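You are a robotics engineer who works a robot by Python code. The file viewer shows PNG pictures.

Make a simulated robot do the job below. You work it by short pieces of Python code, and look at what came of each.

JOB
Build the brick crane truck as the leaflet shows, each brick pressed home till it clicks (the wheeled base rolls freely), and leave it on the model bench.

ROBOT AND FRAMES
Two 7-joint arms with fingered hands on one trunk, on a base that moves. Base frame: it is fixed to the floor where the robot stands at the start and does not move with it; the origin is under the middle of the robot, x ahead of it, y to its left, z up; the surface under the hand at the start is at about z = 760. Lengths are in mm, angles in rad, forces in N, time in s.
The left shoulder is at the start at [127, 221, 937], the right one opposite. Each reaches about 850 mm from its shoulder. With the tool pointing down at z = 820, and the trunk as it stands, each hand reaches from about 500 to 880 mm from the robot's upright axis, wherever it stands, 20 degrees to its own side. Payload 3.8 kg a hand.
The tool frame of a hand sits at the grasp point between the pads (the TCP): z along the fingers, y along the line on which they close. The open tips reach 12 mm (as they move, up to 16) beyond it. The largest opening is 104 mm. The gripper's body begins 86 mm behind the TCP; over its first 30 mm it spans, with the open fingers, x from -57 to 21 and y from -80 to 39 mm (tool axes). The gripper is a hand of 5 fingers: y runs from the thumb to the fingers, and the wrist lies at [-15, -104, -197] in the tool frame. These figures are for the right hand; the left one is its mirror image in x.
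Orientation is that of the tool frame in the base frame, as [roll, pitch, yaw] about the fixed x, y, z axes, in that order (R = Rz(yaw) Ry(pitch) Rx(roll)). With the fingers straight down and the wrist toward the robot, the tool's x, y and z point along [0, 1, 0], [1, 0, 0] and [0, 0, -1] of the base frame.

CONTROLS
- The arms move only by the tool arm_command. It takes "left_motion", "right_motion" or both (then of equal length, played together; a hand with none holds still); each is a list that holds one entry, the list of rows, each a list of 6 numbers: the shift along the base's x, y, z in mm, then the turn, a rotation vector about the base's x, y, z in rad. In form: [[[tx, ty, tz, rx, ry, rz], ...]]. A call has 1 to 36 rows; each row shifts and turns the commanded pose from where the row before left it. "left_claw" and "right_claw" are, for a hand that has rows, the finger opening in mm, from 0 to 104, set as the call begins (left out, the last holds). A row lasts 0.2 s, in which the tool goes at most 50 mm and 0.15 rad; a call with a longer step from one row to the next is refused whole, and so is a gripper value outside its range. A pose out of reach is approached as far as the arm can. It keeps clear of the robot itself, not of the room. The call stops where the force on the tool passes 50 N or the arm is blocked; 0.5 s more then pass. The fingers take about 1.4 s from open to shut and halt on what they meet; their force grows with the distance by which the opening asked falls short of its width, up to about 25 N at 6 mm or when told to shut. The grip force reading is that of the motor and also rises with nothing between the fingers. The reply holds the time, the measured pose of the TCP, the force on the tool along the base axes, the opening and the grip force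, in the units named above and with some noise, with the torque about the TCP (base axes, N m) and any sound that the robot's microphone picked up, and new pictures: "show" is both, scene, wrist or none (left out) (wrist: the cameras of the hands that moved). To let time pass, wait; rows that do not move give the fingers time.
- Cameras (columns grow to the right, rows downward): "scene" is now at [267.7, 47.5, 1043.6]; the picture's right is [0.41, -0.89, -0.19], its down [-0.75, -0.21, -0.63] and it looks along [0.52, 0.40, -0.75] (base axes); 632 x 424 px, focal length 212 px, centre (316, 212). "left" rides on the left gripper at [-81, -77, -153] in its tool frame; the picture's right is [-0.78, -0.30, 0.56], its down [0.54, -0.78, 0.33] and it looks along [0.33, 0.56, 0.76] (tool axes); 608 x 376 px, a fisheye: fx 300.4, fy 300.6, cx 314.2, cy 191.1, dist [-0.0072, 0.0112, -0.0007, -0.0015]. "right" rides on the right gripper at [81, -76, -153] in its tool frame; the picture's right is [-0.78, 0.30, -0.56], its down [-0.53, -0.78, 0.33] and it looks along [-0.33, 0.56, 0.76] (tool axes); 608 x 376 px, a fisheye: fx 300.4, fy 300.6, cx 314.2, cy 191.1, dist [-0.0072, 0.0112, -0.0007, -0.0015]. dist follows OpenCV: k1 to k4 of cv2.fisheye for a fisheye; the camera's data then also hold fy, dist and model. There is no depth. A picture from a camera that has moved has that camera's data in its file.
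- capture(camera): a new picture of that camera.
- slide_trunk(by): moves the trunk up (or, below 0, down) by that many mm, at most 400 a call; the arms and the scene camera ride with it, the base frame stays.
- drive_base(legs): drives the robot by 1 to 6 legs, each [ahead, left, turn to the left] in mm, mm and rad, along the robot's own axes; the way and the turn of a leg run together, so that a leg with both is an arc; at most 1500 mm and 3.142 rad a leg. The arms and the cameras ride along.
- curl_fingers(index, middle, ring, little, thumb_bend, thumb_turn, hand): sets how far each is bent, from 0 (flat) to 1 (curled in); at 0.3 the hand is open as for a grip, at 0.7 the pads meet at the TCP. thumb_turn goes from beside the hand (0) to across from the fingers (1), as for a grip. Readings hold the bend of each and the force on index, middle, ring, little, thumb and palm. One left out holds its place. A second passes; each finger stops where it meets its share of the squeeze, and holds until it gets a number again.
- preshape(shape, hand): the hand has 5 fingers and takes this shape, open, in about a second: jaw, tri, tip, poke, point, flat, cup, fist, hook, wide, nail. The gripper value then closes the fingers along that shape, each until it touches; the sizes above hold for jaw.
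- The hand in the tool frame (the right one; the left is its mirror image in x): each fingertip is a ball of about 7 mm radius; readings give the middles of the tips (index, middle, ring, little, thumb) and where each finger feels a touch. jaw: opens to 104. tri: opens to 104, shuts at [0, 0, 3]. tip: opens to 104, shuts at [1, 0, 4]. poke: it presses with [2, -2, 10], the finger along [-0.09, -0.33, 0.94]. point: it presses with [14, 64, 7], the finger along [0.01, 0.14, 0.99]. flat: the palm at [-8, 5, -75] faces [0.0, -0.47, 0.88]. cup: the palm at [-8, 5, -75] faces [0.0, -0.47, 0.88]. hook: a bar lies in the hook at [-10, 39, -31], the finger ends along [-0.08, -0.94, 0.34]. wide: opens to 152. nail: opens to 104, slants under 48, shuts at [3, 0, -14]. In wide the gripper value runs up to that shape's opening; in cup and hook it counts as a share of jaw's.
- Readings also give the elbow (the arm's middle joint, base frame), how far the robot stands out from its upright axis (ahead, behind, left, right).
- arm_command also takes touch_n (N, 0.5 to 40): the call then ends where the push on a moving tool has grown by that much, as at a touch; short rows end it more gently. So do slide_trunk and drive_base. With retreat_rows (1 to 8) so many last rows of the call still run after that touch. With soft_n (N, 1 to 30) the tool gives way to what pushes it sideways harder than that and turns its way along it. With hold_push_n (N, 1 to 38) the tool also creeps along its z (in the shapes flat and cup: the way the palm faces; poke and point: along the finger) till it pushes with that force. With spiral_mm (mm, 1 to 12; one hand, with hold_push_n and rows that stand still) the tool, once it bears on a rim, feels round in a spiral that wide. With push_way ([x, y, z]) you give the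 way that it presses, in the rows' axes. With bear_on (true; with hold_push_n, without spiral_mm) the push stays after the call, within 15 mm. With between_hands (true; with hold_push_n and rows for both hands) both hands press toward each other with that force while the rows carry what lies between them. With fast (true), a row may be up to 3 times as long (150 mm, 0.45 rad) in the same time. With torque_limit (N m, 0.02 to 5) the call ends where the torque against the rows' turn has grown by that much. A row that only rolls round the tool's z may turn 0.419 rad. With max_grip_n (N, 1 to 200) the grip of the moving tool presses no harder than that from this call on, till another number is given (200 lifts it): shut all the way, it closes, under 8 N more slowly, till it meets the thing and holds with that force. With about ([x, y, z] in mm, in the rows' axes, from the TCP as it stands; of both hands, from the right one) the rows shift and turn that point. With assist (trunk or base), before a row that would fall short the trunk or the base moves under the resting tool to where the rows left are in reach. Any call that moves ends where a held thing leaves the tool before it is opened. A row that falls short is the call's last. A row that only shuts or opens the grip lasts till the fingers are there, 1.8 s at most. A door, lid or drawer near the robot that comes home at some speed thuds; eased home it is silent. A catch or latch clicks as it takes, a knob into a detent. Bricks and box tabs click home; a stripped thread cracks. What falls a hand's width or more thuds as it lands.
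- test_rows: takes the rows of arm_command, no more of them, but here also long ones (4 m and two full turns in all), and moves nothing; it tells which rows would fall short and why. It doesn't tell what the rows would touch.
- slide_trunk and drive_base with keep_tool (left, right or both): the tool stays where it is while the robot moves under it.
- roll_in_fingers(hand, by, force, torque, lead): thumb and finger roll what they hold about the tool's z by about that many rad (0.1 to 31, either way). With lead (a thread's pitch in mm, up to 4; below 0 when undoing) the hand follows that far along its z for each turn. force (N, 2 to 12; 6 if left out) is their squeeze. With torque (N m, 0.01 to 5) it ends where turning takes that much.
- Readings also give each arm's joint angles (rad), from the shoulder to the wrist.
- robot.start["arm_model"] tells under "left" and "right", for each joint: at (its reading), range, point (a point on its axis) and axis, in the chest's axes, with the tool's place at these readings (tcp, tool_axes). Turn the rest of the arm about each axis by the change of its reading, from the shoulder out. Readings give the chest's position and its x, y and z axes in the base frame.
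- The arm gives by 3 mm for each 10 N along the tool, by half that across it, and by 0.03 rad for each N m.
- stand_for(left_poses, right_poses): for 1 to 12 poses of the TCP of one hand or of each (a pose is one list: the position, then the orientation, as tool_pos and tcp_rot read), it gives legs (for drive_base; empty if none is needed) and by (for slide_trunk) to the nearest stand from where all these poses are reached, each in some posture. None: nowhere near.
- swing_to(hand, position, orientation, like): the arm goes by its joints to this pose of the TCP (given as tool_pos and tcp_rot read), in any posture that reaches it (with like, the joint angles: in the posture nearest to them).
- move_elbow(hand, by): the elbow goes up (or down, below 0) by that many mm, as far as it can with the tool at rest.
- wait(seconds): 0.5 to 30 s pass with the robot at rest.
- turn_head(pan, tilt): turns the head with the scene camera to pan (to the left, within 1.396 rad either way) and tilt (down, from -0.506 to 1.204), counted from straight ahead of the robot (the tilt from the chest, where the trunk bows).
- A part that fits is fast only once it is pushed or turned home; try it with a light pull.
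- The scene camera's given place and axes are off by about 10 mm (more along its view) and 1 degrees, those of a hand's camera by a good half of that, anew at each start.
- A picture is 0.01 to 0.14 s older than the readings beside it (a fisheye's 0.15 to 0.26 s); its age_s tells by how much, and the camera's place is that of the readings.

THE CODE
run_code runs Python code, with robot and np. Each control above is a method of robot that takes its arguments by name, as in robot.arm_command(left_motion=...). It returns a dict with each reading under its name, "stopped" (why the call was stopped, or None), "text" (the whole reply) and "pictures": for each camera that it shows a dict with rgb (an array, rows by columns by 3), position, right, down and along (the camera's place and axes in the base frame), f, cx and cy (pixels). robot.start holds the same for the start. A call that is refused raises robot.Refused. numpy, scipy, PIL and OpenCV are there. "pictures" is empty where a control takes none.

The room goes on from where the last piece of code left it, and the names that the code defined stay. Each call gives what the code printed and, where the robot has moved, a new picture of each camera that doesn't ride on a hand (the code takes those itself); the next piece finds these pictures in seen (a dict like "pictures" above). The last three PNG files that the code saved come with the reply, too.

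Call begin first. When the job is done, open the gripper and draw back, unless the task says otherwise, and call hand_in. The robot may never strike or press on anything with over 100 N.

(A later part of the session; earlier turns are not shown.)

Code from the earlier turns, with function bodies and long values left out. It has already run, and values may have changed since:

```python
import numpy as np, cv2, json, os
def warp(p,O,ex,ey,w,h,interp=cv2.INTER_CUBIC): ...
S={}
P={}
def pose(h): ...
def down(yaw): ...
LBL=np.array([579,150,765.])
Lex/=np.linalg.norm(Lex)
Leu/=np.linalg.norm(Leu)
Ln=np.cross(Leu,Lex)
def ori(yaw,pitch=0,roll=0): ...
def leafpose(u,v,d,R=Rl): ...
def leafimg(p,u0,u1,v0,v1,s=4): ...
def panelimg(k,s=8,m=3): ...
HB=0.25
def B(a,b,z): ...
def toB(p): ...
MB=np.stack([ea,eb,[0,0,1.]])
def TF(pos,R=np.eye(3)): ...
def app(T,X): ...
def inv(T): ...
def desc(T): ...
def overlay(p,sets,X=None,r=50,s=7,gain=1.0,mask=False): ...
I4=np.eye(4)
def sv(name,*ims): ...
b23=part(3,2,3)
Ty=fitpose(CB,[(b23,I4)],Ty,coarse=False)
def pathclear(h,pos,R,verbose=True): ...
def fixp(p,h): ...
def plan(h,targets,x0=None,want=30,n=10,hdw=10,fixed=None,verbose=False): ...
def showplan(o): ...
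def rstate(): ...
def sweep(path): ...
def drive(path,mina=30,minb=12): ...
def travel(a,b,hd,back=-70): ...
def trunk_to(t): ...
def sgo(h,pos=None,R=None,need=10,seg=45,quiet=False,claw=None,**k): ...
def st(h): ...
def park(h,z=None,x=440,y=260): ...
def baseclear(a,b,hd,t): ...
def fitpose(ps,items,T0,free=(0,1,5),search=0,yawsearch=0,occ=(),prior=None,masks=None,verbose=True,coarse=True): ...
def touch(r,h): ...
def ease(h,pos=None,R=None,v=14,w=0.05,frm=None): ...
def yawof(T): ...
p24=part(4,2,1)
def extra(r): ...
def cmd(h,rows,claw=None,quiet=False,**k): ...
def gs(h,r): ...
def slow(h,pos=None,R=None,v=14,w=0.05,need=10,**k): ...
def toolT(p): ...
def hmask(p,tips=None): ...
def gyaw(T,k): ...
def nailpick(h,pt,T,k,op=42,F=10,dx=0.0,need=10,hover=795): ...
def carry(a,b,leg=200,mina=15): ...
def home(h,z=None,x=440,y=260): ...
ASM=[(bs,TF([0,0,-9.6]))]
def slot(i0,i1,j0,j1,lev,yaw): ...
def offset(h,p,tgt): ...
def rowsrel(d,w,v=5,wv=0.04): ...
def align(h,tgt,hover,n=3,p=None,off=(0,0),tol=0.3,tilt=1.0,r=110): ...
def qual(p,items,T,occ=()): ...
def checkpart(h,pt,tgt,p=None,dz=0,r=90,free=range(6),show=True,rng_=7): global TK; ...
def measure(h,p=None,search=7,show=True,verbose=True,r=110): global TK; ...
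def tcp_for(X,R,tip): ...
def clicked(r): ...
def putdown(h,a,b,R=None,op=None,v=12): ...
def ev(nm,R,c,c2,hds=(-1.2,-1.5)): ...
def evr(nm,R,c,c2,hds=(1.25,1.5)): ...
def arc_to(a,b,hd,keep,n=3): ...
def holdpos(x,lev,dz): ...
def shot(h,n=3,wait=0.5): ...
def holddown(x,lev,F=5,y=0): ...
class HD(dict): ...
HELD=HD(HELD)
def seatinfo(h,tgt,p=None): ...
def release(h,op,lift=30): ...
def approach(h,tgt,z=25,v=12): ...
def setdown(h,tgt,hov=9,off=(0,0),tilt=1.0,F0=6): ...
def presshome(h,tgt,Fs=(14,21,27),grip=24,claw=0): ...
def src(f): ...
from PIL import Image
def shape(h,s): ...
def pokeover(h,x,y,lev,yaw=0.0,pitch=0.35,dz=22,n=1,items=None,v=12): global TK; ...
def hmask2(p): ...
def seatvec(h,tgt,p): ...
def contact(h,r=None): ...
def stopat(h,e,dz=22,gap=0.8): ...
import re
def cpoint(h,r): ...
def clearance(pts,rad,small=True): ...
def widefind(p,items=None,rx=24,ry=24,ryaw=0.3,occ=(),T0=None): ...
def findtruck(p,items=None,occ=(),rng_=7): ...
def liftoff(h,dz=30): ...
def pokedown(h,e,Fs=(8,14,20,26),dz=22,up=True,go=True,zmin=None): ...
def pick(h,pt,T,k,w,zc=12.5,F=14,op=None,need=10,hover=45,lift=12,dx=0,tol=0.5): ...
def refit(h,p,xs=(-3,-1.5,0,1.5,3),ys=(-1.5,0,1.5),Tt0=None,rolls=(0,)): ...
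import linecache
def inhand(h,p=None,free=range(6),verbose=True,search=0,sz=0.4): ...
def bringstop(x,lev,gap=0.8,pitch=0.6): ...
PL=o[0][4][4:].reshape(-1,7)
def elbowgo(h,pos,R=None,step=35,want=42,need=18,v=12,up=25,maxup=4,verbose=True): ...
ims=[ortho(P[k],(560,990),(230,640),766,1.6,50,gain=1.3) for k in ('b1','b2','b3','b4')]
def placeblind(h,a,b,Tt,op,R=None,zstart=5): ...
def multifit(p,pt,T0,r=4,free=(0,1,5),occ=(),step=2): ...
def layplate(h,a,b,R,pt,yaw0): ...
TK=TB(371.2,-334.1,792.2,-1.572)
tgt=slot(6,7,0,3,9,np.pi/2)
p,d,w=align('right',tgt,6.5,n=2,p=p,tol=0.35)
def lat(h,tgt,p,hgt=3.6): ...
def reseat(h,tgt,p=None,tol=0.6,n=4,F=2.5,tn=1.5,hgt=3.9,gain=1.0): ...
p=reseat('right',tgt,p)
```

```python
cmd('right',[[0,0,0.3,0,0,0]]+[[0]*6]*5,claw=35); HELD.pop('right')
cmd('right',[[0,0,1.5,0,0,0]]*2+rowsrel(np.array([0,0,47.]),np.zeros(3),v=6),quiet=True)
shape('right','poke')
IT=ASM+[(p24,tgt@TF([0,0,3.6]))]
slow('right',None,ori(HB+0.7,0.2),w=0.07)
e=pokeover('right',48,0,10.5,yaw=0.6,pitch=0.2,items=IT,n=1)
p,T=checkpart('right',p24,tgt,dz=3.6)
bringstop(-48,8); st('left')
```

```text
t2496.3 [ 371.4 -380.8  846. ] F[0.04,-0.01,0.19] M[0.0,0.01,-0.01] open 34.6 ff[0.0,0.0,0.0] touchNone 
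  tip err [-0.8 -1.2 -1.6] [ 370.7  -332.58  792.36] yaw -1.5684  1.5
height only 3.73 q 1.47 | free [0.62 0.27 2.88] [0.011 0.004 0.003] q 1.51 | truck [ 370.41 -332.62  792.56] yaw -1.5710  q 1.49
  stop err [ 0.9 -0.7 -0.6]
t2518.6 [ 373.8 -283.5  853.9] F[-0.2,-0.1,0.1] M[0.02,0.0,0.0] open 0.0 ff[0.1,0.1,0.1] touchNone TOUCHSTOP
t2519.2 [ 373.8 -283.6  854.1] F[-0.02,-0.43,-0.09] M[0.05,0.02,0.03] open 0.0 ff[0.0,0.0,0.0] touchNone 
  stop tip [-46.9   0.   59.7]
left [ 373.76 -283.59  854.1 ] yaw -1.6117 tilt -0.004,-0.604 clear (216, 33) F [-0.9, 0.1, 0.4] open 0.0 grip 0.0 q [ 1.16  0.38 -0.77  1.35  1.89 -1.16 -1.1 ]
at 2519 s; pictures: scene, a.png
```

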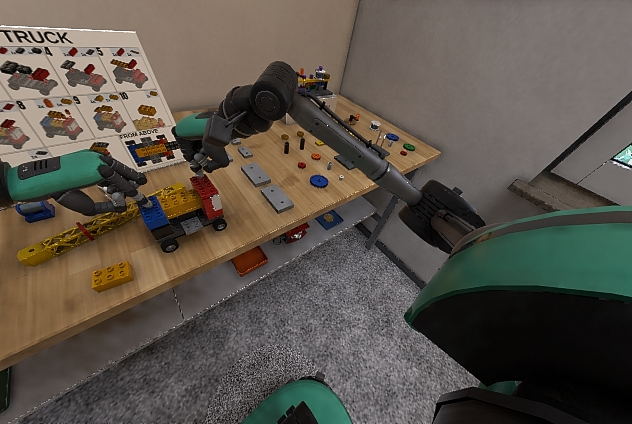

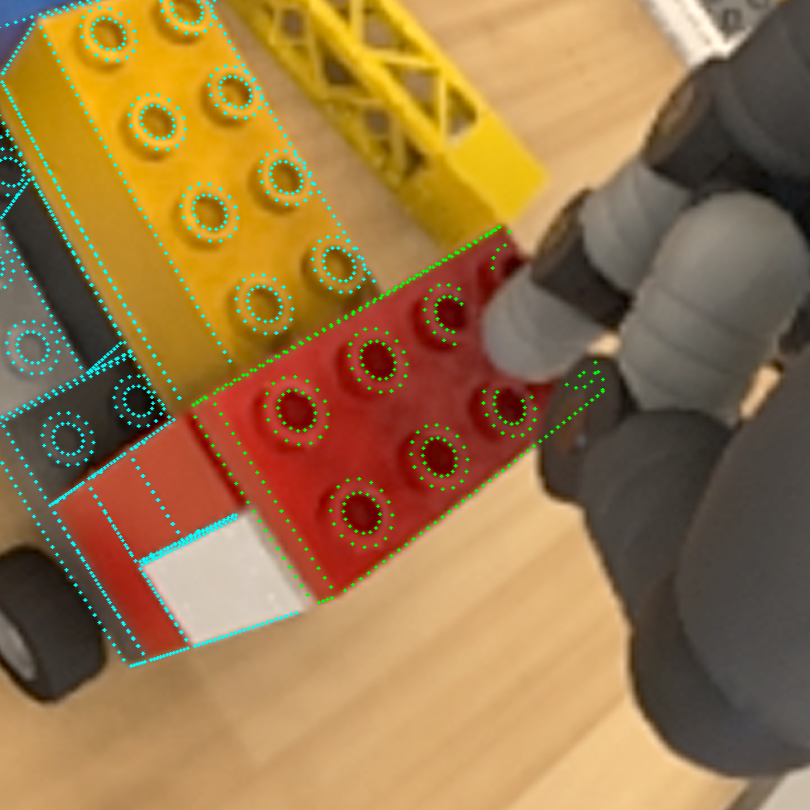

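```python
def tiperr(h,x,y,lev,dz,items):
    global TK
    p=shot(h); TK=findtruck(p,items,rng_=0); tip=np.array(S[h+'_fingertips'][0])
    e=app(TK,[x,y,lev*6.4+dz])-(p['tool'][0]+p['tool'][1]@tip); print('  tip err',toB(e).round(1),desc(TK)[:38],qual(p,items,TK),tip); return e
def centre(h,x,y,lev,items,dz=15,tol=0.5,n=3):
    for i in range(n+1):
        e=tiperr(h,x,y,lev,dz,items)
        if i==n or (np.abs(e[:2]).max()<tol and abs(e[2])<1.5): break
        cmd(h,rowsrel(e,np.zeros(3),v=4),quiet=True)
    return e
e=centre('right',48,0,10.5,IT,dz=14)
ok=pokedown('right',e*[0.6,0.6,0],dz=15,Fs=(5,11,17,22,27),up=False); print(ok)
liftoff('right'); p,T=checkpart('right',p24,tgt,dz=0 if ok else 1)
```

```text
tip err [-1.  -1.5 -9.5] [ 370.62 -332.91  792.39] yaw -1.5683  1.48 [3.  0.  3.6]
  tip err [ 0.8 -0.8  0.5] [ 370.51 -333.89  792.65] yaw -1.5675  1.44 [3.  0.  3.6]
  tip err [-1.   0.5 -0.1] [ 370.53 -333.18  792.17] yaw -1.5689  1.47 [3.  0.  3.6]
  tip err [-1.   0.4 -0. ] [ 370.57 -333.23  792.3 ] yaw -1.5687  1.49 [3.  0.  3.6]
    F [-0.26, -0.25, 3.79] tip [48.8  1.1 74.6] contact [44.3  2.4 67.2] other F [0.07, 0.25, 0.18] tip in tool [2.2, 0.5, 3.2]
    F [-1.29, -0.17, 9.21] tip [47.4 -0.5 74.4] contact [42.   1.9 66.9] other F [-0.04, -0.02, -0.11] tip in tool [2.2, 1.0, 2.5]
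    F [-1.22, -0.43, 14.37] tip [48.8 -0.3 71.8] contact [45.7  2.7 65.3] other F [0.02, -0.03, 0.06] tip in tool [1.7, 0.2, 3.1]
    F [-1.1, -0.29, 20.35] tip [48.   0.3 70.5] contact [45.   2.9 64.4] other F [-0.13, -0.13, -0.02] tip in tool [1.7, 0.2, 3.1]
    F [-1.19, -0.11, 25.47] tip [48.  -0.1 70. ] contact [44.4  2.2 64.3] other F [0.09, 0.27, -0.07] tip in tool [1.7, 0.2, 3.1]
False
height only 1.86 q 1.04 | free [ 1.01 -0.26  0.7 ] [-0.102 -0.007  0.002] q 1.52 | truck [ 371.25 -334.16  793.32] yaw -1.5645  q 1.43
at 2538 s; pictures: scene, a.png
```

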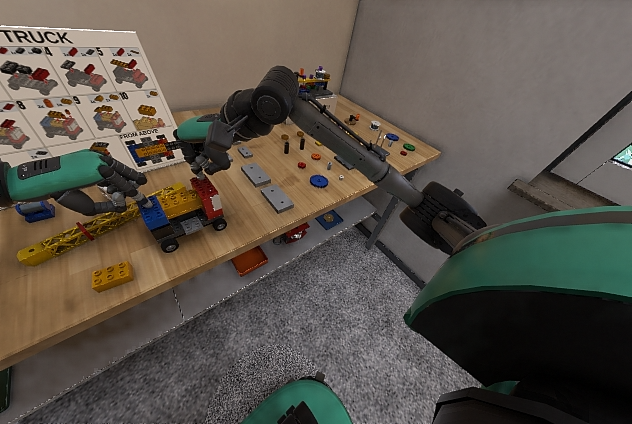

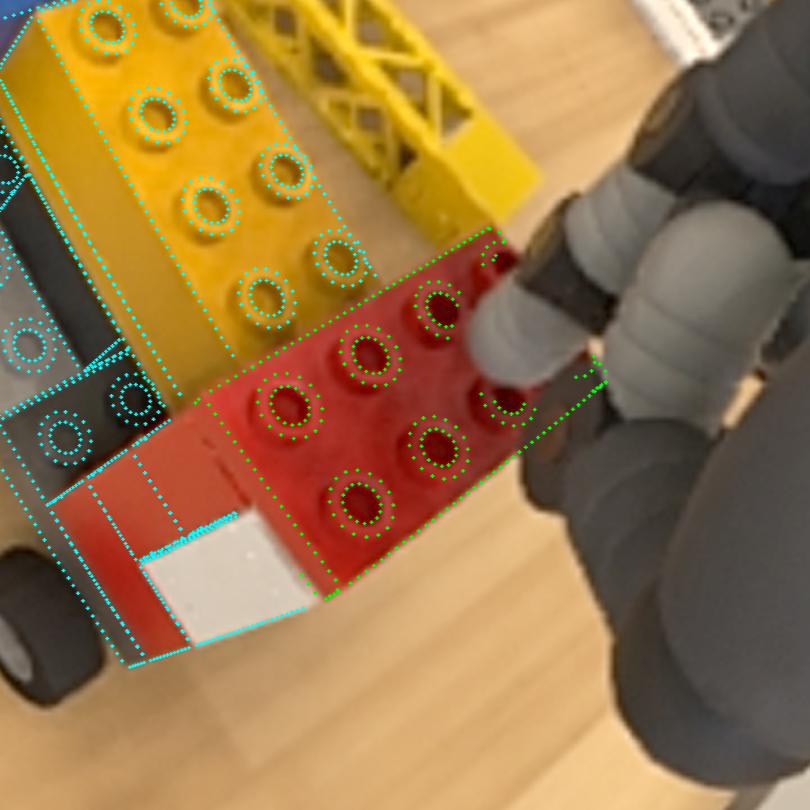

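```python
IT=ASM+[(p24,inv(TK)@T)]
e=pokeover('right',54,-1,10.4,yaw=0.0,pitch=0.2,items=IT,n=1)
e=centre('right',54,-1,10.4,IT,dz=16,n=2)
ok=pokedown('right',e*[0.6,0.6,0],dz=15,Fs=(5,10,14,18),up=False); print(ok)
liftoff('right'); p,T=checkpart('right',p24,tgt,dz=0 if ok else 0.5)
```

```text
tip err [ 0.3  1.5 -0.8] [ 371.08 -333.02  792.34] yaw -1.5659  1.41
  tip err [ 0.3  1.6 -6.8] [ 371.04 -333.02  792.32] yaw -1.5649  1.42 [2.3 0.7 2.2]
  tip err [ 0.4 -0.2  0.1] [ 370.7 -332.8  792.3] yaw -1.5648 til 1.42 [2.3 0.7 2.2]
    F [0.17, -0.21, 3.4] tip [54.2 -1.1 74.9] contact [55.  -0.6 70.8] other F [0.13, 0.27, -0.14] tip in tool [2.0, 0.9, 3.0]
    F [0.01, 0.2, 8.1] tip [53.8 -2.2 71.5] contact [55.6 -0.6 69.2] other F [0.02, 0.19, -0.23] tip in tool [2.1, -0.5, 3.6]
    F [-0.55, 0.08, 12.52] tip [53.2 -2.4 70.8] contact [53.5  0.6 65.5] other F [-0.17, -0.1, 0.58] tip in tool [2.1, -0.5, 3.6]
    F [-0.48, -0.25, 17.84] tip [53.2 -1.  72.3] contact [53.   2.6 64.6] other F [-0.2, 0.0, 0.08] tip in tool [2.0, 1.7, 3.3]
False
height only 0.87 q 1.17 | free [ 0.89 -0.61  0.4 ] [-0.096 -0.008  0.006] q 1.59 | truck [ 370.39 -341.1   791.59] yaw -1.5624  q 1.45
at 2556 s; pictures: scene, a.png
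```

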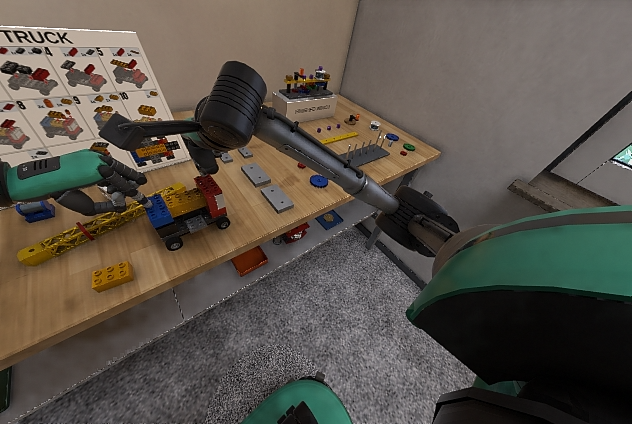

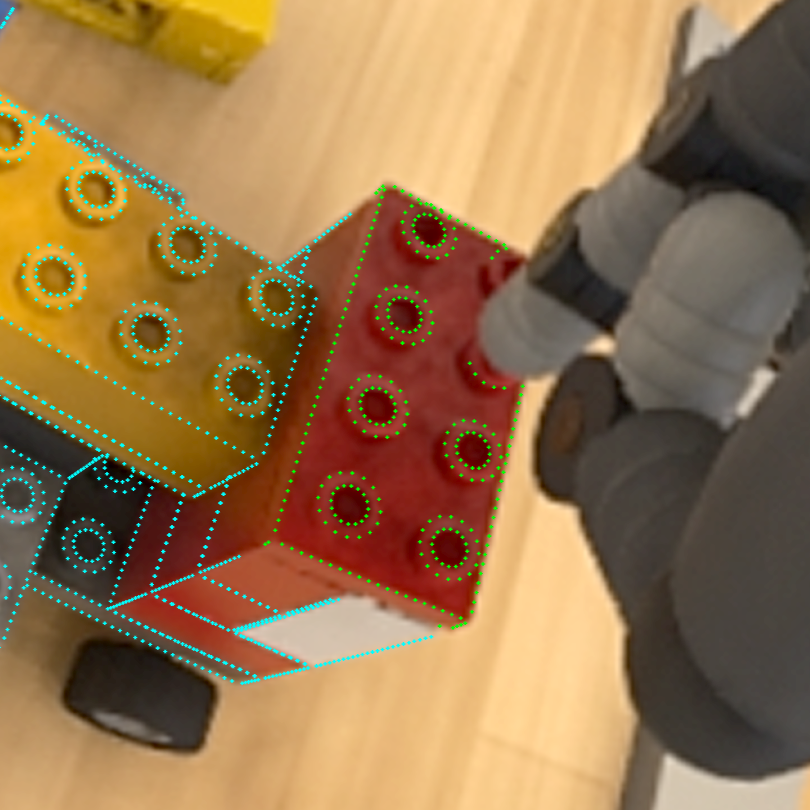

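```python
IT=ASM+[(p24,inv(TK)@T)]
liftoff('left',18); bringstop(-48,8,gap=0.3)
e=pokeover('right',56.5,6.5,10.8,yaw=0.0,pitch=0.25,items=IT,n=1)
e=centre('right',56.5,6.5,10.8,IT,dz=16,n=2)
ok=pokedown('right',e*[0.6,0.6,0],dz=15,Fs=(5,9,13),up=False); print(ok)
liftoff('right'); p,T=checkpart('right',p24,tgt,dz=0 if ok else 0.5)
```

```text
stop err [ 0.9 -1.5  0.1]
t2566.1 [ 370.2 -290.1  855.6] F[0.1,-0.2,0.0] M[0.0,-0.01,0.01] open 0.0 ff[0.0,0.0,0.0] touchNone TOUCHSTOP
t2566.8 [ 370.5 -290.2  855.2] F[0.27,0.43,0.51] M[0.02,0.01,0.03] open 0.0 ff[0.0,0.0,0.0] touchNone 
  stop tip [-48.6  -1.2  62.4]
  tip err [ 0.3 -2.1 -1.3] [ 370.81 -342.09  792.4 ] yaw -1.5645  1.46
  tip err [ 0.3 -2.1 -7.2] [ 370.8  -342.03  792.47] yaw -1.5644  1.48 [2.  1.7 3.3]
  tip err [-0.2  0.1  0.1] [ 370.59 -342.92  792.65] yaw -1.5635  1.46 [2.  1.7 3.3]
    F [-0.03, -0.21, 3.94] tip [55.   6.4 77. ] contact [54.9 10.6 71. ] other F [-0.08, -0.06, -0.17] tip in tool [2.7, 0.0, 3.3]
    F [-0.05, 0.1, 8.12] tip [56.2  6.4 76.9] contact [55.  11.4 70.2] other F [0.16, -0.19, 0.3] tip in tool [1.8, 0.7, 2.7]
    F [0.03, -0.17, 11.14] tip [54.8  6.  74.2] contact [52.  12.1 68.3] other F [0.03, 0.13, -0.12] tip in tool [2.2, 0.0, 3.0]
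False
height only 0.88 q 1.51 | free [ 0.81 -0.25 -0.39] [0.006 0.013 0.006] q 1.63 | truck [ 370.66 -341.93  791.74] yaw -1.5637  q 1.4
at 2582 s; pictures: scene, a.png
```

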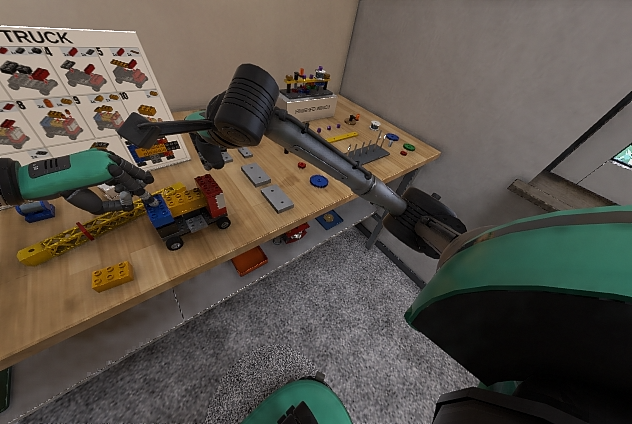

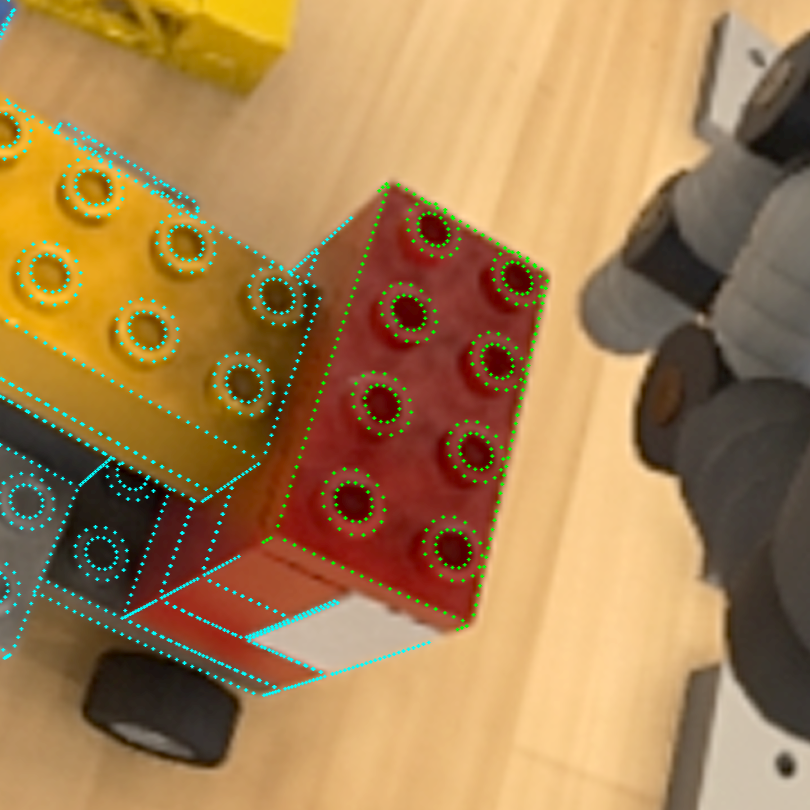

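```python
IT=ASM+[(p24,tgt@TF([0,0,0.8]))]
e=pokeover('right',48.6,-1,10.1,yaw=0.0,pitch=0.25,items=IT,n=1)
e=centre('right',48.6,-1,10.1,IT,dz=15,n=2)
ok=pokedown('right',e*[0.6,0.6,0],dz=15,Fs=(6,14,21,27),up=False); print(ok)
liftoff('right'); p,T=checkpart('right',p24,tgt,dz=0)
```

```text
tip err [-2.3  0.6  1.9] [ 370.38 -340.79  792.56] yaw -1.5617  1.4
  tip err [-2.4  0.7 -5.2] [ 370.36 -340.79  792.49] yaw -1.5636  1.39 [2.9 0.1 2.7]
  tip err [-0.6  0.  -0.9] [ 370.06 -342.04  791.91] yaw -1.5630  1.39 [2.9 0.1 2.7]
  tip err [0.6 0.2 0.5] [ 370.32 -341.59  791.54] yaw -1.5628  1.41 [2.9 0.1 2.7]
    F [1.46, -0.05, 4.6] tip [48.7 -1.6 71.2] contact [46.1  0.2 67.6] other F [-0.19, 0.02, -0.01] tip in tool [1.6, -1.6, 2.8]
    F [0.56, 0.21, 12.88] tip [48.3 -1.  71.7] contact [45.9  2.9 66.3] other F [0.03, -0.16, -0.2] tip in tool [1.7, -0.5, 2.5]
['heard: click']
    F [-0.79, -0.11, 19.67] tip [48.6 -1.8 70.9] contact [46.7  3.4 64.4] other F [0.15, 0.17, 0.04] tip in tool [1.7, -0.5, 2.5]
True
height only 0.13 q 1.54 | free [ 0.73 -0.5  -0.8 ] [-0.002 -0.008  0.005] q 1.54 | truck [ 370.54 -342.21  792.01] yaw -1.5630  q 1.45
at 2597 s; pictures: scene, a.png
```

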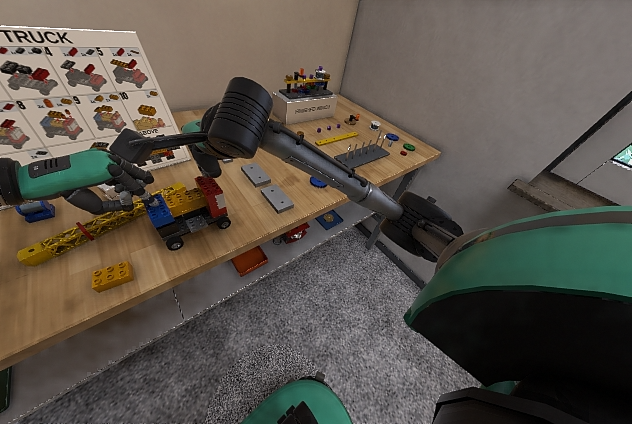

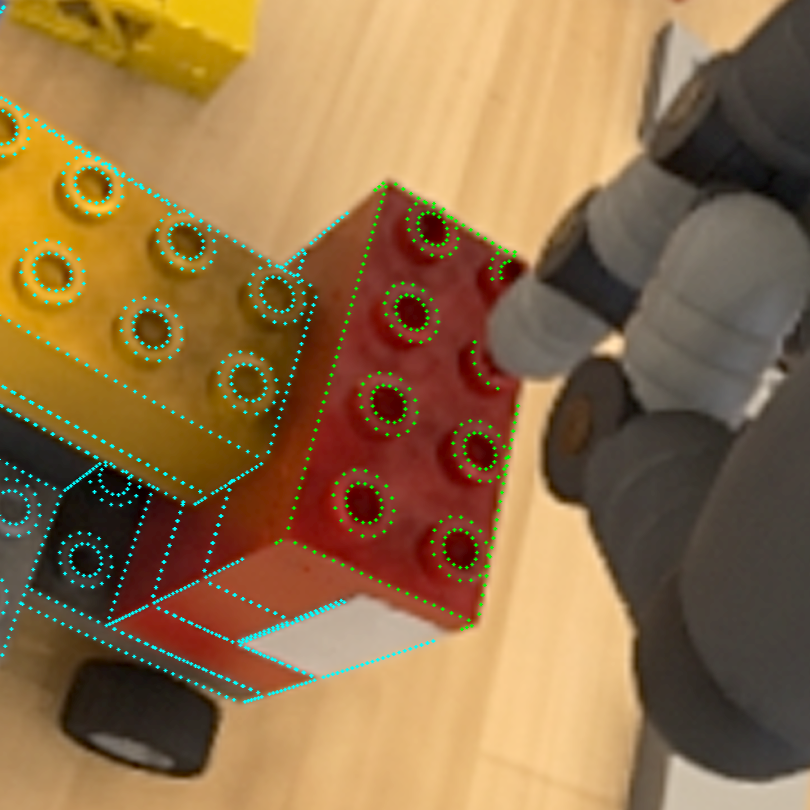

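```python
ASM.append((p24,tgt))
liftoff('left'); slow('left',pose('left')[0]+B(-10,90,50),v=16); slow('right',pose('right')[0]+B(-10,-30,40),v=14)
for k,v in P.items():
    if isinstance(v,dict) and 'position' in v: print(k,v.get('cam'),toB(v['position']).round(),(MB@v['along']).round(2))
    else: print(k,type(v),len(v))
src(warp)
import glob,os; print(sorted(glob.glob('*.png')))
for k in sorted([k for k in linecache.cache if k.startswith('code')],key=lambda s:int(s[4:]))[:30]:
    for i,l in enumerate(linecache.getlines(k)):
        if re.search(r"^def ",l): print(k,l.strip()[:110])
```

```text
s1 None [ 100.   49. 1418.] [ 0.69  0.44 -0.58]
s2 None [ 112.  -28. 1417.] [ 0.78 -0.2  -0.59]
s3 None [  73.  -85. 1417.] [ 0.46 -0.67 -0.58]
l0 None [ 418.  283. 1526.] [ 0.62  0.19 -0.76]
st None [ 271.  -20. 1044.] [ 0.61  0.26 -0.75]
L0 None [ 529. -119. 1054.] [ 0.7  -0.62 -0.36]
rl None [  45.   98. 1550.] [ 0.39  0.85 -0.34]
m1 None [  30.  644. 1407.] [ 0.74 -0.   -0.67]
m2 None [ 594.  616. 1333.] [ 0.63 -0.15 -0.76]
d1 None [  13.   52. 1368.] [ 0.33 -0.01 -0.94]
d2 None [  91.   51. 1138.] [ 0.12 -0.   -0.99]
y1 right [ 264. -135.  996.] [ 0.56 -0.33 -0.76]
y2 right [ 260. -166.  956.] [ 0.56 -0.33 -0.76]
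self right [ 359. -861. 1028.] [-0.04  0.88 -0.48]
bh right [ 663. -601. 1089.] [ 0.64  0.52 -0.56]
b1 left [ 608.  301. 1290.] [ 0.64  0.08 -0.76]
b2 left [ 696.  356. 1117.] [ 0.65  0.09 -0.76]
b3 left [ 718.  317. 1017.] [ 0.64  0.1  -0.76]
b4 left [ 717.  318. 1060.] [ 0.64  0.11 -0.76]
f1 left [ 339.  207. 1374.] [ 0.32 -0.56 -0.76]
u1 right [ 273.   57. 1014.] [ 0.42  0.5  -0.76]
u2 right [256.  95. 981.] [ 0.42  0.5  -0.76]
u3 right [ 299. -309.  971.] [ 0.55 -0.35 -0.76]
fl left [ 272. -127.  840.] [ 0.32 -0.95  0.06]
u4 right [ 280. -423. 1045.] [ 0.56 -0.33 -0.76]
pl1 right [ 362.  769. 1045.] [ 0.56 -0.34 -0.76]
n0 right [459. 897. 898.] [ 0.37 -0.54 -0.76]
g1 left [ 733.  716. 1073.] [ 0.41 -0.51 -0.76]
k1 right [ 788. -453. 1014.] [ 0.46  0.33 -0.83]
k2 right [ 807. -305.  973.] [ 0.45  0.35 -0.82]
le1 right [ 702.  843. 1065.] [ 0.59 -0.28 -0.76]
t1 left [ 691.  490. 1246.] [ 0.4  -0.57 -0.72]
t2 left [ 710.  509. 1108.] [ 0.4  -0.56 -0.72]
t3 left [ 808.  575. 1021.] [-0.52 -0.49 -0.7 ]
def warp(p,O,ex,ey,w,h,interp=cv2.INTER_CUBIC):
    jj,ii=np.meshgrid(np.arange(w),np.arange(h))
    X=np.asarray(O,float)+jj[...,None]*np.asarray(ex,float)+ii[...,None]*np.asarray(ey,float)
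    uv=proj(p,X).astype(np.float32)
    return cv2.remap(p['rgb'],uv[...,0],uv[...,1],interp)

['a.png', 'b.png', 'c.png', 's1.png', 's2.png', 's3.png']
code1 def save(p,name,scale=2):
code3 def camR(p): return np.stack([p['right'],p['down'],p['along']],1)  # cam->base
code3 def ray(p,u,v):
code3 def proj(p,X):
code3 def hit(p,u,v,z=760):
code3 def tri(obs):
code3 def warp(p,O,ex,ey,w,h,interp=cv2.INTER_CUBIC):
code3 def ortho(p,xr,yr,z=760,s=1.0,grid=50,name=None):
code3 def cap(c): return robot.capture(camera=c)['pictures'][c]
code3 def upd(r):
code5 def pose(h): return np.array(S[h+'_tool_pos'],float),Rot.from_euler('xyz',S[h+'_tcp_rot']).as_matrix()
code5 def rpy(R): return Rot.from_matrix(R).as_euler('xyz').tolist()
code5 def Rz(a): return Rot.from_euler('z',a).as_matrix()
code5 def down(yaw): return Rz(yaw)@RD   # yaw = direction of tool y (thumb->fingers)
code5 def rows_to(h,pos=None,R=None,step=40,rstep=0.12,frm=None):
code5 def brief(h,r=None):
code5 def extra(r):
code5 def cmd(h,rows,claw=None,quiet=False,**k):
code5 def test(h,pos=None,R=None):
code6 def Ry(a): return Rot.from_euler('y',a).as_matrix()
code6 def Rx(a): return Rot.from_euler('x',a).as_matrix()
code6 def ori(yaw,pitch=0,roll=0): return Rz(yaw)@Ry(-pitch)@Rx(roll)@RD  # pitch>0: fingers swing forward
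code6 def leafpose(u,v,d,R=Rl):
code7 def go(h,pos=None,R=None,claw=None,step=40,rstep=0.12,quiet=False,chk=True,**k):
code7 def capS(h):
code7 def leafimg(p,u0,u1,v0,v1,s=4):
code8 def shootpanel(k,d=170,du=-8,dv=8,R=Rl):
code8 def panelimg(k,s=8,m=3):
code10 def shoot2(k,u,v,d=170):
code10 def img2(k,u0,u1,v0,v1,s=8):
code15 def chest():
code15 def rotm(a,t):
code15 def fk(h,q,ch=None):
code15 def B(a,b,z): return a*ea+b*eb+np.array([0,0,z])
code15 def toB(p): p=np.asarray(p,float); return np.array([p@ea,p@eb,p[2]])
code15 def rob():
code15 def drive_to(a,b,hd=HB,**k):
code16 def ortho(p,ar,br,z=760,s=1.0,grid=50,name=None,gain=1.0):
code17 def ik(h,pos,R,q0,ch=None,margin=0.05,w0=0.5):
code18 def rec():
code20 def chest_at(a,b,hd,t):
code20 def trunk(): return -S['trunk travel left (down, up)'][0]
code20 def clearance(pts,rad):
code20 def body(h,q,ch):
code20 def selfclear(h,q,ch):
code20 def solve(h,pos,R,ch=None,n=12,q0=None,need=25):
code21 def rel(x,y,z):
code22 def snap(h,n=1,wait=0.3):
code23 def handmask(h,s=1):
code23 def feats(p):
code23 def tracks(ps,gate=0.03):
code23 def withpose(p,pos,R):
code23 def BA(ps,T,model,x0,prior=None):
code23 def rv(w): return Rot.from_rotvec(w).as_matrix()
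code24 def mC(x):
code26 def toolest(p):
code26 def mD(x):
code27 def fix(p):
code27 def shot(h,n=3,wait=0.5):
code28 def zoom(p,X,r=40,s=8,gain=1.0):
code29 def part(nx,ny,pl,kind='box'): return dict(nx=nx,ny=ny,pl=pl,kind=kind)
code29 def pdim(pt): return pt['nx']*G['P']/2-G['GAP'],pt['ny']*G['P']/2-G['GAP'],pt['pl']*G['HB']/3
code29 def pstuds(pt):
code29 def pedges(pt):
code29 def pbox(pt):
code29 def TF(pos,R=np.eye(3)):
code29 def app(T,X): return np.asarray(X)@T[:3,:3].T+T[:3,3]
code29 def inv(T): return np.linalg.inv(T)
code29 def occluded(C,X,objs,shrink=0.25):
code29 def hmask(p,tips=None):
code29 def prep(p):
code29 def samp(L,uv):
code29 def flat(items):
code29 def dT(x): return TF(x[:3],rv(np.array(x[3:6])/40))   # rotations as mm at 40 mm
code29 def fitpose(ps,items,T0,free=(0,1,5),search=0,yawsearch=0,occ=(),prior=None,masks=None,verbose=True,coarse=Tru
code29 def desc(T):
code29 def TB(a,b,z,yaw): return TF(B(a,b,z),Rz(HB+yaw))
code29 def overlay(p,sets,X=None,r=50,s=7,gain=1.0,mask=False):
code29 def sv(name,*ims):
at 2604 s; pictures: scene
```

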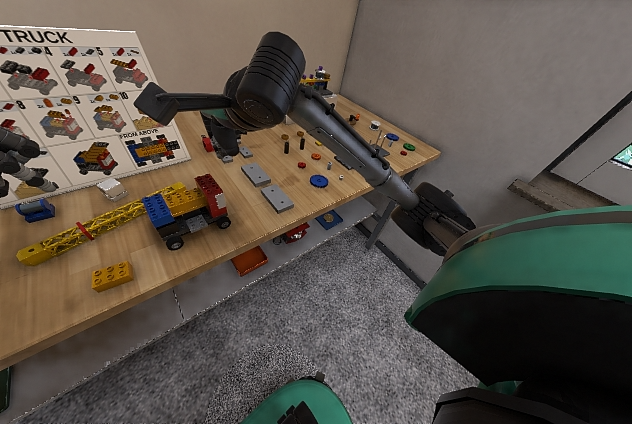

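```python
print(PL.keys())
ims=[panelimg(k,s=7) for k in (7,8,9,10)]
sv('a.png',np.vstack([np.hstack(ims[:2]),np.hstack(ims[2:])]))
ims=[panelimg(k,s=8) for k in (11,12) if k in PL]
sv('b.png',np.hstack(ims))
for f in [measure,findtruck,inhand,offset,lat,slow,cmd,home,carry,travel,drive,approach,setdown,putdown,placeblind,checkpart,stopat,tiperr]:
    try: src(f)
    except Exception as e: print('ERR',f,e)
```

```text
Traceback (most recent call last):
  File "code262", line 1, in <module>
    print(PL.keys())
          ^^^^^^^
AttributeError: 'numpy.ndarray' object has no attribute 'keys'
at 2604 s; pictures: none, as the robot has not moved
```

```python
import linecache, glob
fs=sorted(glob.glob('pics/*')); print(len(fs),fs[:10])
print(list(P.keys()))
print(LBL,Lex,Leu,Ln,toB(LBL))
st('left'); st('right'); print(rstate())
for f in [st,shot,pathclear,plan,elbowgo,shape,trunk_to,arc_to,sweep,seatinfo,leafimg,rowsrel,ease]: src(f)
```

```text
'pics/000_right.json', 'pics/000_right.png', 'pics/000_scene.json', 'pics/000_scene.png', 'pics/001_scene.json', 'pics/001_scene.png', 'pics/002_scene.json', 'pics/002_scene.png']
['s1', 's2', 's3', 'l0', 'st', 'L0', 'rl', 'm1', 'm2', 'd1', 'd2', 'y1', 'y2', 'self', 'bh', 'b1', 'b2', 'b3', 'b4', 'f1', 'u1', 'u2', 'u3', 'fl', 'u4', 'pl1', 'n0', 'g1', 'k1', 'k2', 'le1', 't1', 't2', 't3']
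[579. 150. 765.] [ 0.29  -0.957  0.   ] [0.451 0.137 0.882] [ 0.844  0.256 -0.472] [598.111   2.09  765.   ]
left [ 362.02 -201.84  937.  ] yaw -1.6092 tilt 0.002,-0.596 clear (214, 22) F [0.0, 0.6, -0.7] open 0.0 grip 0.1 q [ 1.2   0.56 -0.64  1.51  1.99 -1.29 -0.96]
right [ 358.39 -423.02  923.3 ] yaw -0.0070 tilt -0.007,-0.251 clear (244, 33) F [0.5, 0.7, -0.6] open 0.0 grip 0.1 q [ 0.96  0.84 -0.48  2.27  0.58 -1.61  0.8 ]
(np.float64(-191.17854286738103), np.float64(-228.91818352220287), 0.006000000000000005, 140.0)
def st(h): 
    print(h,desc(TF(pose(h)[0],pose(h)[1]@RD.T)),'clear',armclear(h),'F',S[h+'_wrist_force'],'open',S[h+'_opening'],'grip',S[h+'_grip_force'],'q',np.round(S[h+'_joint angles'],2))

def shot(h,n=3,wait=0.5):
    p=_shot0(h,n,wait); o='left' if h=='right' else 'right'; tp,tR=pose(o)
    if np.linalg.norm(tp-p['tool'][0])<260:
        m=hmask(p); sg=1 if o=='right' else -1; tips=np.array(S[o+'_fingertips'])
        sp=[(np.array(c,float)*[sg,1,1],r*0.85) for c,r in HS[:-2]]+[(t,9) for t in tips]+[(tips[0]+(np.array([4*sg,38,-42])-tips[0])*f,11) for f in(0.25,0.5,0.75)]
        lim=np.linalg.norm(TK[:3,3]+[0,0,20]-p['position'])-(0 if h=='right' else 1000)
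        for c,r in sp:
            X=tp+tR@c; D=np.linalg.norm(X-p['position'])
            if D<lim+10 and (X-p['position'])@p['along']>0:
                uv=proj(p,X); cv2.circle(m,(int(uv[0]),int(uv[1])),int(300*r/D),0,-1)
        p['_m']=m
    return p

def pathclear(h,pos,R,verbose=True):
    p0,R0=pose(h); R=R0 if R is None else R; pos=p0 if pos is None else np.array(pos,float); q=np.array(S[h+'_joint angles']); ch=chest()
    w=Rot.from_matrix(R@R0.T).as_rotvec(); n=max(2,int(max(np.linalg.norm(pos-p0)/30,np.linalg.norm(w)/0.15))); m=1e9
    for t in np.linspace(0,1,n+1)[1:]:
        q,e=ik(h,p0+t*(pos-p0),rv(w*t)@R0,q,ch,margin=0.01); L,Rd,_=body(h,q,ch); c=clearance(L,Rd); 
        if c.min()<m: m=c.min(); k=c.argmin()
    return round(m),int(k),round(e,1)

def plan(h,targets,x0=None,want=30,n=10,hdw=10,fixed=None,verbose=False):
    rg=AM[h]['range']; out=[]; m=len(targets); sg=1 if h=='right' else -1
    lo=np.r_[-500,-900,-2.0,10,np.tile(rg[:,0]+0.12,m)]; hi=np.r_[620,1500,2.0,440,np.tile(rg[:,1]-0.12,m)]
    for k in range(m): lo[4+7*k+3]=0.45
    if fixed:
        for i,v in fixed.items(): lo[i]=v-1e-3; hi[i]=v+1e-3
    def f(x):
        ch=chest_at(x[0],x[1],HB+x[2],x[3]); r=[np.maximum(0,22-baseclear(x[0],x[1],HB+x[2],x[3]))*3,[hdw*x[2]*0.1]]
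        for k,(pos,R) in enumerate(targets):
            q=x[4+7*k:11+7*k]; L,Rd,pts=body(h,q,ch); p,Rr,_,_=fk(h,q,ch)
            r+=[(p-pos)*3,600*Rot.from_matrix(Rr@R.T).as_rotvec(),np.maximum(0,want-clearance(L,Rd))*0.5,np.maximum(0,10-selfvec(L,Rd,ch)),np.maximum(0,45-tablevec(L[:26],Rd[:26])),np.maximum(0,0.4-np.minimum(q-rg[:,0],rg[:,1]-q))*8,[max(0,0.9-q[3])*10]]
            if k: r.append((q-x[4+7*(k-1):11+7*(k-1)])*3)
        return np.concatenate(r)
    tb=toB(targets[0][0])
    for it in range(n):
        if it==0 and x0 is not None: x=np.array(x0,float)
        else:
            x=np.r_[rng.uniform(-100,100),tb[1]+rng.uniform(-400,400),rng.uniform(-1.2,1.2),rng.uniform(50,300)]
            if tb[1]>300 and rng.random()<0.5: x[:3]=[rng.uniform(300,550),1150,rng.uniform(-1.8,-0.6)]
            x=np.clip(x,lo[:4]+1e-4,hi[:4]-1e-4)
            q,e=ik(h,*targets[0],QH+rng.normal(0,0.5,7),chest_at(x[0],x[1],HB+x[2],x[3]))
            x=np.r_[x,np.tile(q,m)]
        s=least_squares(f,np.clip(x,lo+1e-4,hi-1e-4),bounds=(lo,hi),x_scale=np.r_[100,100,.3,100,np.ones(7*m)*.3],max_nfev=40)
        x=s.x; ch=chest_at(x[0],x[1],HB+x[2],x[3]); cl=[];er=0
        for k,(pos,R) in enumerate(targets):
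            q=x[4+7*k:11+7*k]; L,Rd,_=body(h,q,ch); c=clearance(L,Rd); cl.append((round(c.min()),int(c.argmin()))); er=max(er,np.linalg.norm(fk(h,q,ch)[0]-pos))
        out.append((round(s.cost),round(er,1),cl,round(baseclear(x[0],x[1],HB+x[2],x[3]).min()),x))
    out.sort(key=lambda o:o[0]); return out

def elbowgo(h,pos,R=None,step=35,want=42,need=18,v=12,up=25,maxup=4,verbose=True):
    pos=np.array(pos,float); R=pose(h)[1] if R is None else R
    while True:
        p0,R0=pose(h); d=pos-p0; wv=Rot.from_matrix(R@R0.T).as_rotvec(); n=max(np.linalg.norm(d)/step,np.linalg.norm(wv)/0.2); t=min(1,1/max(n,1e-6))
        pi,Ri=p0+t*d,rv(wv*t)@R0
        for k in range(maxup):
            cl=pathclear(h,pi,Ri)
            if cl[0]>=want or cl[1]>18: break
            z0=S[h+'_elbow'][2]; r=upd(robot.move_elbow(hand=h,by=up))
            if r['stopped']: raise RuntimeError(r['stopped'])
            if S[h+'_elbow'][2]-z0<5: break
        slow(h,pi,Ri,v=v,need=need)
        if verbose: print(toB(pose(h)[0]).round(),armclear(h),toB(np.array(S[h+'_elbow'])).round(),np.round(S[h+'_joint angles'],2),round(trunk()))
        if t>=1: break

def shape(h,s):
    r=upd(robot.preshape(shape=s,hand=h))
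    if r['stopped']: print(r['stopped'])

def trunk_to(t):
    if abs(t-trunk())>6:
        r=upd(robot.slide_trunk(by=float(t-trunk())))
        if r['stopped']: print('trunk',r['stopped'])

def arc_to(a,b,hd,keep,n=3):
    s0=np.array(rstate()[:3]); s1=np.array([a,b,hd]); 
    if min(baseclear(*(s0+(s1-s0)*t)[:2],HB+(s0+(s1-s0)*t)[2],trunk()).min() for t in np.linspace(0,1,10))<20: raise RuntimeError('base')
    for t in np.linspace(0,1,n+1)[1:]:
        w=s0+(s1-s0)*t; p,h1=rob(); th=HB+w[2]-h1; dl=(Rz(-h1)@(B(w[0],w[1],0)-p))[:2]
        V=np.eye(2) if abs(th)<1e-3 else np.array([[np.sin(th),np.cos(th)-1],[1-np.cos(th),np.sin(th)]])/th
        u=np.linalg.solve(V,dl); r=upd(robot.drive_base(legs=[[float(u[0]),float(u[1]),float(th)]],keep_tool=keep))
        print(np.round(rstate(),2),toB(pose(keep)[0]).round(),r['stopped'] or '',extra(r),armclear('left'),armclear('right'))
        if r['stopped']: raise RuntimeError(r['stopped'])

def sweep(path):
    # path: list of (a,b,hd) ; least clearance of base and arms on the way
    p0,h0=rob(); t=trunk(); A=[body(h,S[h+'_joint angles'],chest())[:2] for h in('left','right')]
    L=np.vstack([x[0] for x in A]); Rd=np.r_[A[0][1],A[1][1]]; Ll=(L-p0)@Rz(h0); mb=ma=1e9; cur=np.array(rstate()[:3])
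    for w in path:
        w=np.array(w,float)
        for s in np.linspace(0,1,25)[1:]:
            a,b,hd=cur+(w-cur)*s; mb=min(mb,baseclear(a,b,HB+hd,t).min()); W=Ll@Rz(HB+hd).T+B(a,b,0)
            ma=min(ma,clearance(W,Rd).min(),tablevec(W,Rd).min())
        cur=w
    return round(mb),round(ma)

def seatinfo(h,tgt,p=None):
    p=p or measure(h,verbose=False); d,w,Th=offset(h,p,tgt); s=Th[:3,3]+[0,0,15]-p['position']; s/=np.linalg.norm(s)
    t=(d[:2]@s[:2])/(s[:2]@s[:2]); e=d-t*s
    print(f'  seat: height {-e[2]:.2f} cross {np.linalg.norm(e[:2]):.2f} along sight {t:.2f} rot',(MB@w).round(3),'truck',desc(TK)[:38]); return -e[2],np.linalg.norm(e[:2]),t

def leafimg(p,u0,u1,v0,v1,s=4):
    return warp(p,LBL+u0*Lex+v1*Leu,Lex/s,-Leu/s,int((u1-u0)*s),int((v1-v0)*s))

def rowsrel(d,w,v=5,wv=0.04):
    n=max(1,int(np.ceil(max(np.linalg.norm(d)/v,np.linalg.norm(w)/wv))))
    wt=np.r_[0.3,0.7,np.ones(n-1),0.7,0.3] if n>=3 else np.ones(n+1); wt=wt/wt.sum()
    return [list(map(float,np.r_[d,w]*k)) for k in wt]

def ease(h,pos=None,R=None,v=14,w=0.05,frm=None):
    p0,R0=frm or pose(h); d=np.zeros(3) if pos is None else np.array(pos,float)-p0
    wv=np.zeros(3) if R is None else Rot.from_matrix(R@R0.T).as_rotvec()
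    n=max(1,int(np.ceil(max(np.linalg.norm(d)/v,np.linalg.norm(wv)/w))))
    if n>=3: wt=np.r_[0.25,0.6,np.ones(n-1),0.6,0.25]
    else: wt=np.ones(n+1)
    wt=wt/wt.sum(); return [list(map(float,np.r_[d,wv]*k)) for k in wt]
at 2604 s; pictures: none, as the robot has not moved
```

```python
Rl=ori(0.29-0.4,0.55)
for k,(u,v) in {8:(210,135),9:(294,135),10:(378,135),11:(42,92),12:(126,92),13:(225,95)}.items():
    pp=leafpose(u-8,v+8,175,Rl); print(k,toB(pp).round(),pathclear('right',pp,Rl))
Image.fromarray(leafimg(P['L0'],0,420,0,280,3).astype(np.uint8)).save('a.png')
```

```text
8 [ 627. -330.  883.] (40, 31, np.float64(0.0))
9 [ 631. -414.  883.] (40, 31, np.float64(0.0))
10 [ 635. -498.  883.] (81, 35, np.float64(0.0))
11 [ 600. -163.  845.] (43, 31, np.float64(6.4))
12 [ 603. -247.  845.] (39, 31, np.float64(0.0))
13 [ 609. -346.  848.] (39, 31, np.float64(0.0))
at 2604 s; pictures: a.png
```

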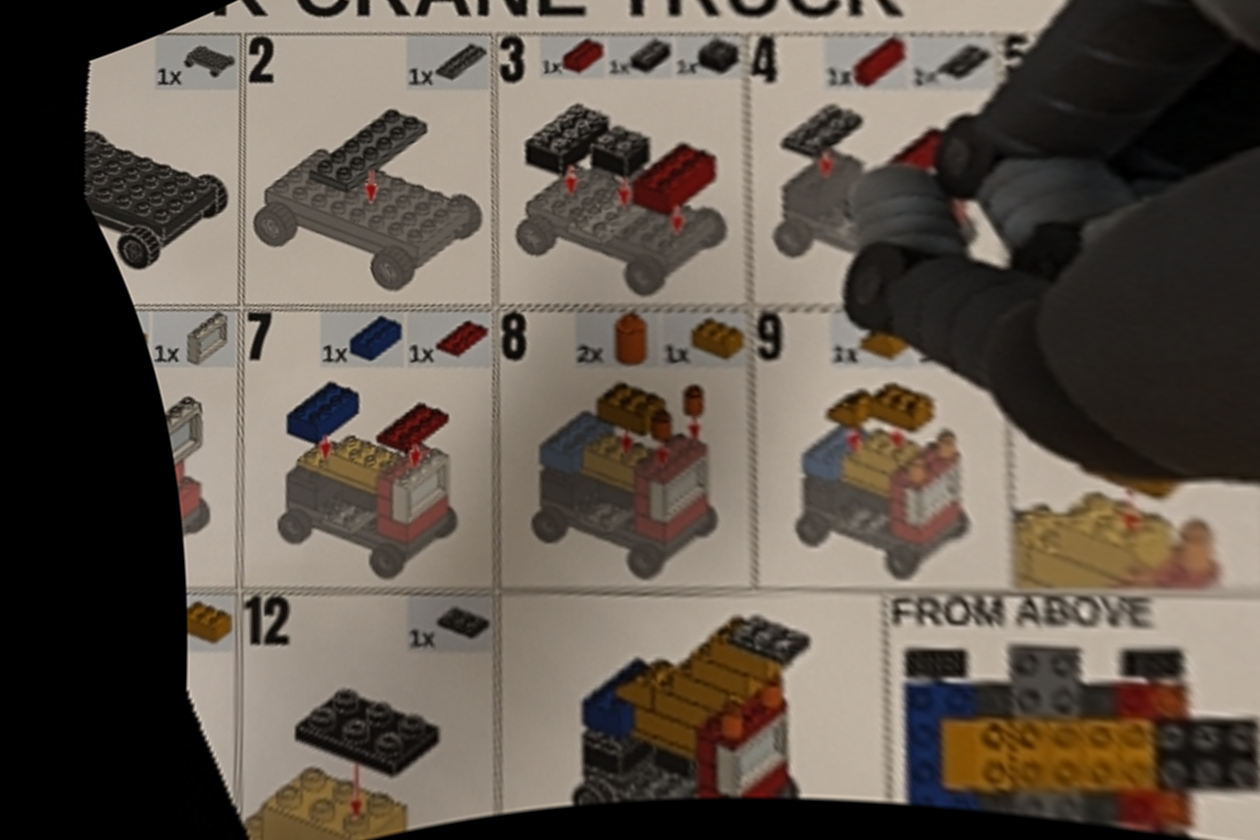

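```python
import re
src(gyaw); print(desc(Ty),b23, [ (desc(TF(b[:3,3],b[:3,:3])),) for a,b in ASM][:1])
slow('left',B(330,-60,1000),v=20); home('left')
slow('right',B(340,-300,930),down(HB+0.0),v=16); shape('right','tri'); cmd('right',[[0]*6]*3,claw=50,quiet=True)
slow('right',B(325,-200,880),down(HB-0.1),v=16); st('right')
p=shot('right'); Ty=fitpose([p],[(b23,I4)],Ty,search=4); print([gyaw(Ty,k)-HB for k in (0,1,-1,2)])
sv('a.png',overlay(p,[([(b23,I4)],Ty),(ASM,TK)],X=Ty[:3,3],r=150,s=3,gain=1.3))
```

```text
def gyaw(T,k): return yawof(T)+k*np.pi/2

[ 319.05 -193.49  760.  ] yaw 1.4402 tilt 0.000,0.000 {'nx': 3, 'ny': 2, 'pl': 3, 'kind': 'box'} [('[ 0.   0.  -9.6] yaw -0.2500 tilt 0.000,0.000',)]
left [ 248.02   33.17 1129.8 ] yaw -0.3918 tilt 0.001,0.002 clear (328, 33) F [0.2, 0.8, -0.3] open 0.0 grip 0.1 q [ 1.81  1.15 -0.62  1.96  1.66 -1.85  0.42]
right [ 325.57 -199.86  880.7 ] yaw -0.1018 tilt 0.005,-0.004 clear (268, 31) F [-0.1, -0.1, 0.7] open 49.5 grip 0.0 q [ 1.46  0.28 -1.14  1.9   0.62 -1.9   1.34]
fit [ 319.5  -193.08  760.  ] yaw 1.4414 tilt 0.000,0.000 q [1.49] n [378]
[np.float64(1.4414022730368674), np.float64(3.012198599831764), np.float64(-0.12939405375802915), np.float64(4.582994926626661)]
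at 2617 s; pictures: scene, a.png
```

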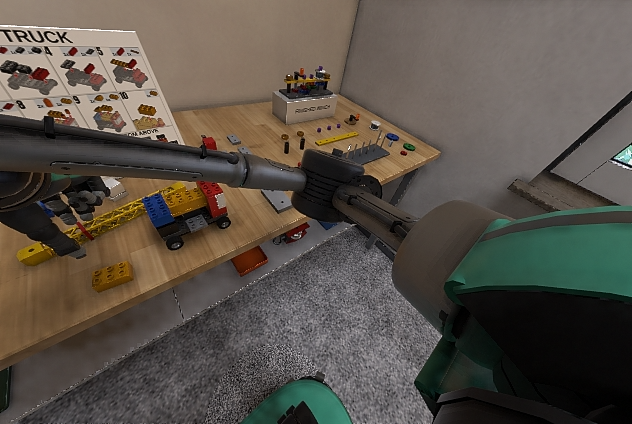

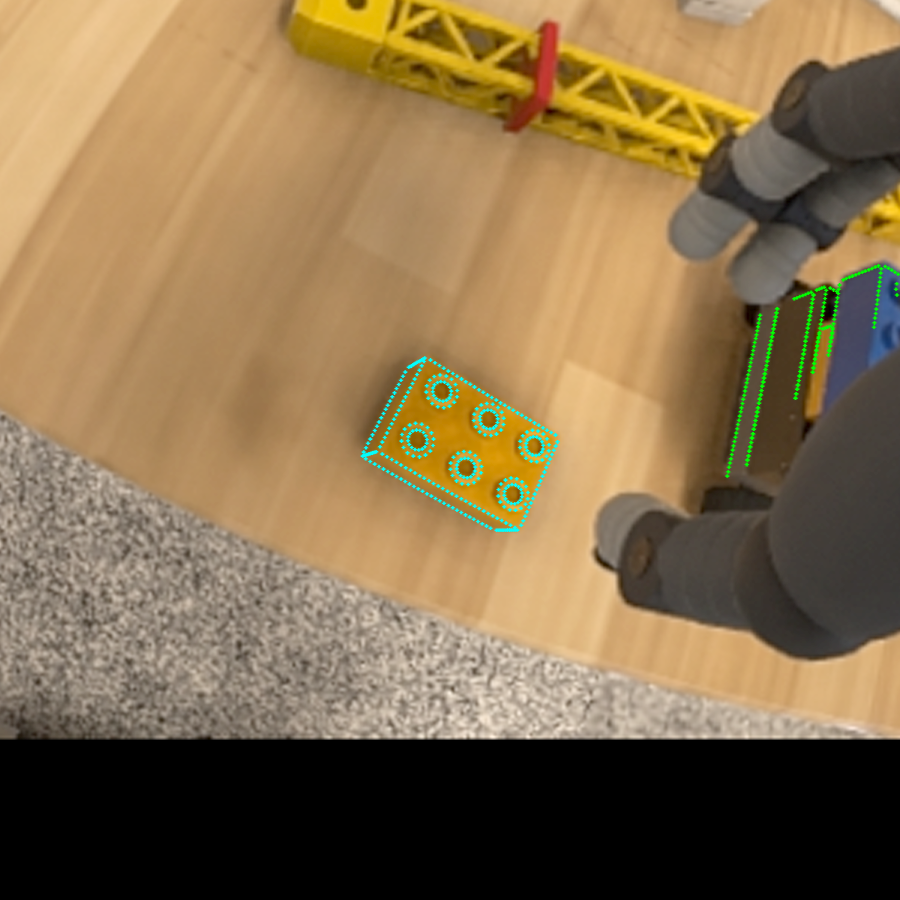

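```python
Th=pick('right',b23,Ty,-1,32,zc=12.5,op=48); st('right')
tgt=slot(3,5,1,2,8,0)
approach('right',TF([-12,0,0])@tgt,z=22)
p=measure('right',search=7)
```

```text
fit [ 319.68 -193.37  760.  ] yaw 1.4455 tilt 0.000,0.000 q [1.27] n [341]
  grip err (tool axes) [-0.74  0.29  0.87]
  grip err (tool axes) [-0.32  0.97  1.06]
  grip err (tool axes) [ 0.19 -0.98 -0.77]
t2627.7 [ 320.6 -193.1  775.2] F[-0.05,-0.17,0.2] M[0.03,0.0,-0.02] open 26.1 ff[7.0,6.8,13.7] touch [[8.4,14.3,4.1],[-8.7,15.6,4.1],[-0.6,-17.1,3.1]] 
in hand [-0.11 -0.07 15.43] change [ 0.   -0.17  0.03] [-0.006  0.004  0.002] q 1.18 | world [ 319.56 -194.68  771.14] yaw 1.4336 tilt -0.005,0.004
right [ 319.68 -194.64  786.2 ] yaw -0.1258 tilt 0.002,-0.001 clear (233, 31) F [-0.6, 0.1, -0.5] open 26.1 grip 14.1 q [ 1.32  0.3  -1.28  1.87  0.47 -1.77  1.42]
in hand [ 0.5  -0.66 15.44] change [0.6  0.59 0.  ] [ 0.003 -0.018 -0.018] q 1.35 | world [ 371.74 -336.29  872.88] yaw 1.5603 tilt -0.003,-0.016
truck [ 371.24 -342.43  792.63] yaw -1.5649 tilt 0.000,0.000 q 1.37
at 2639 s; pictures: scene, a.png
```

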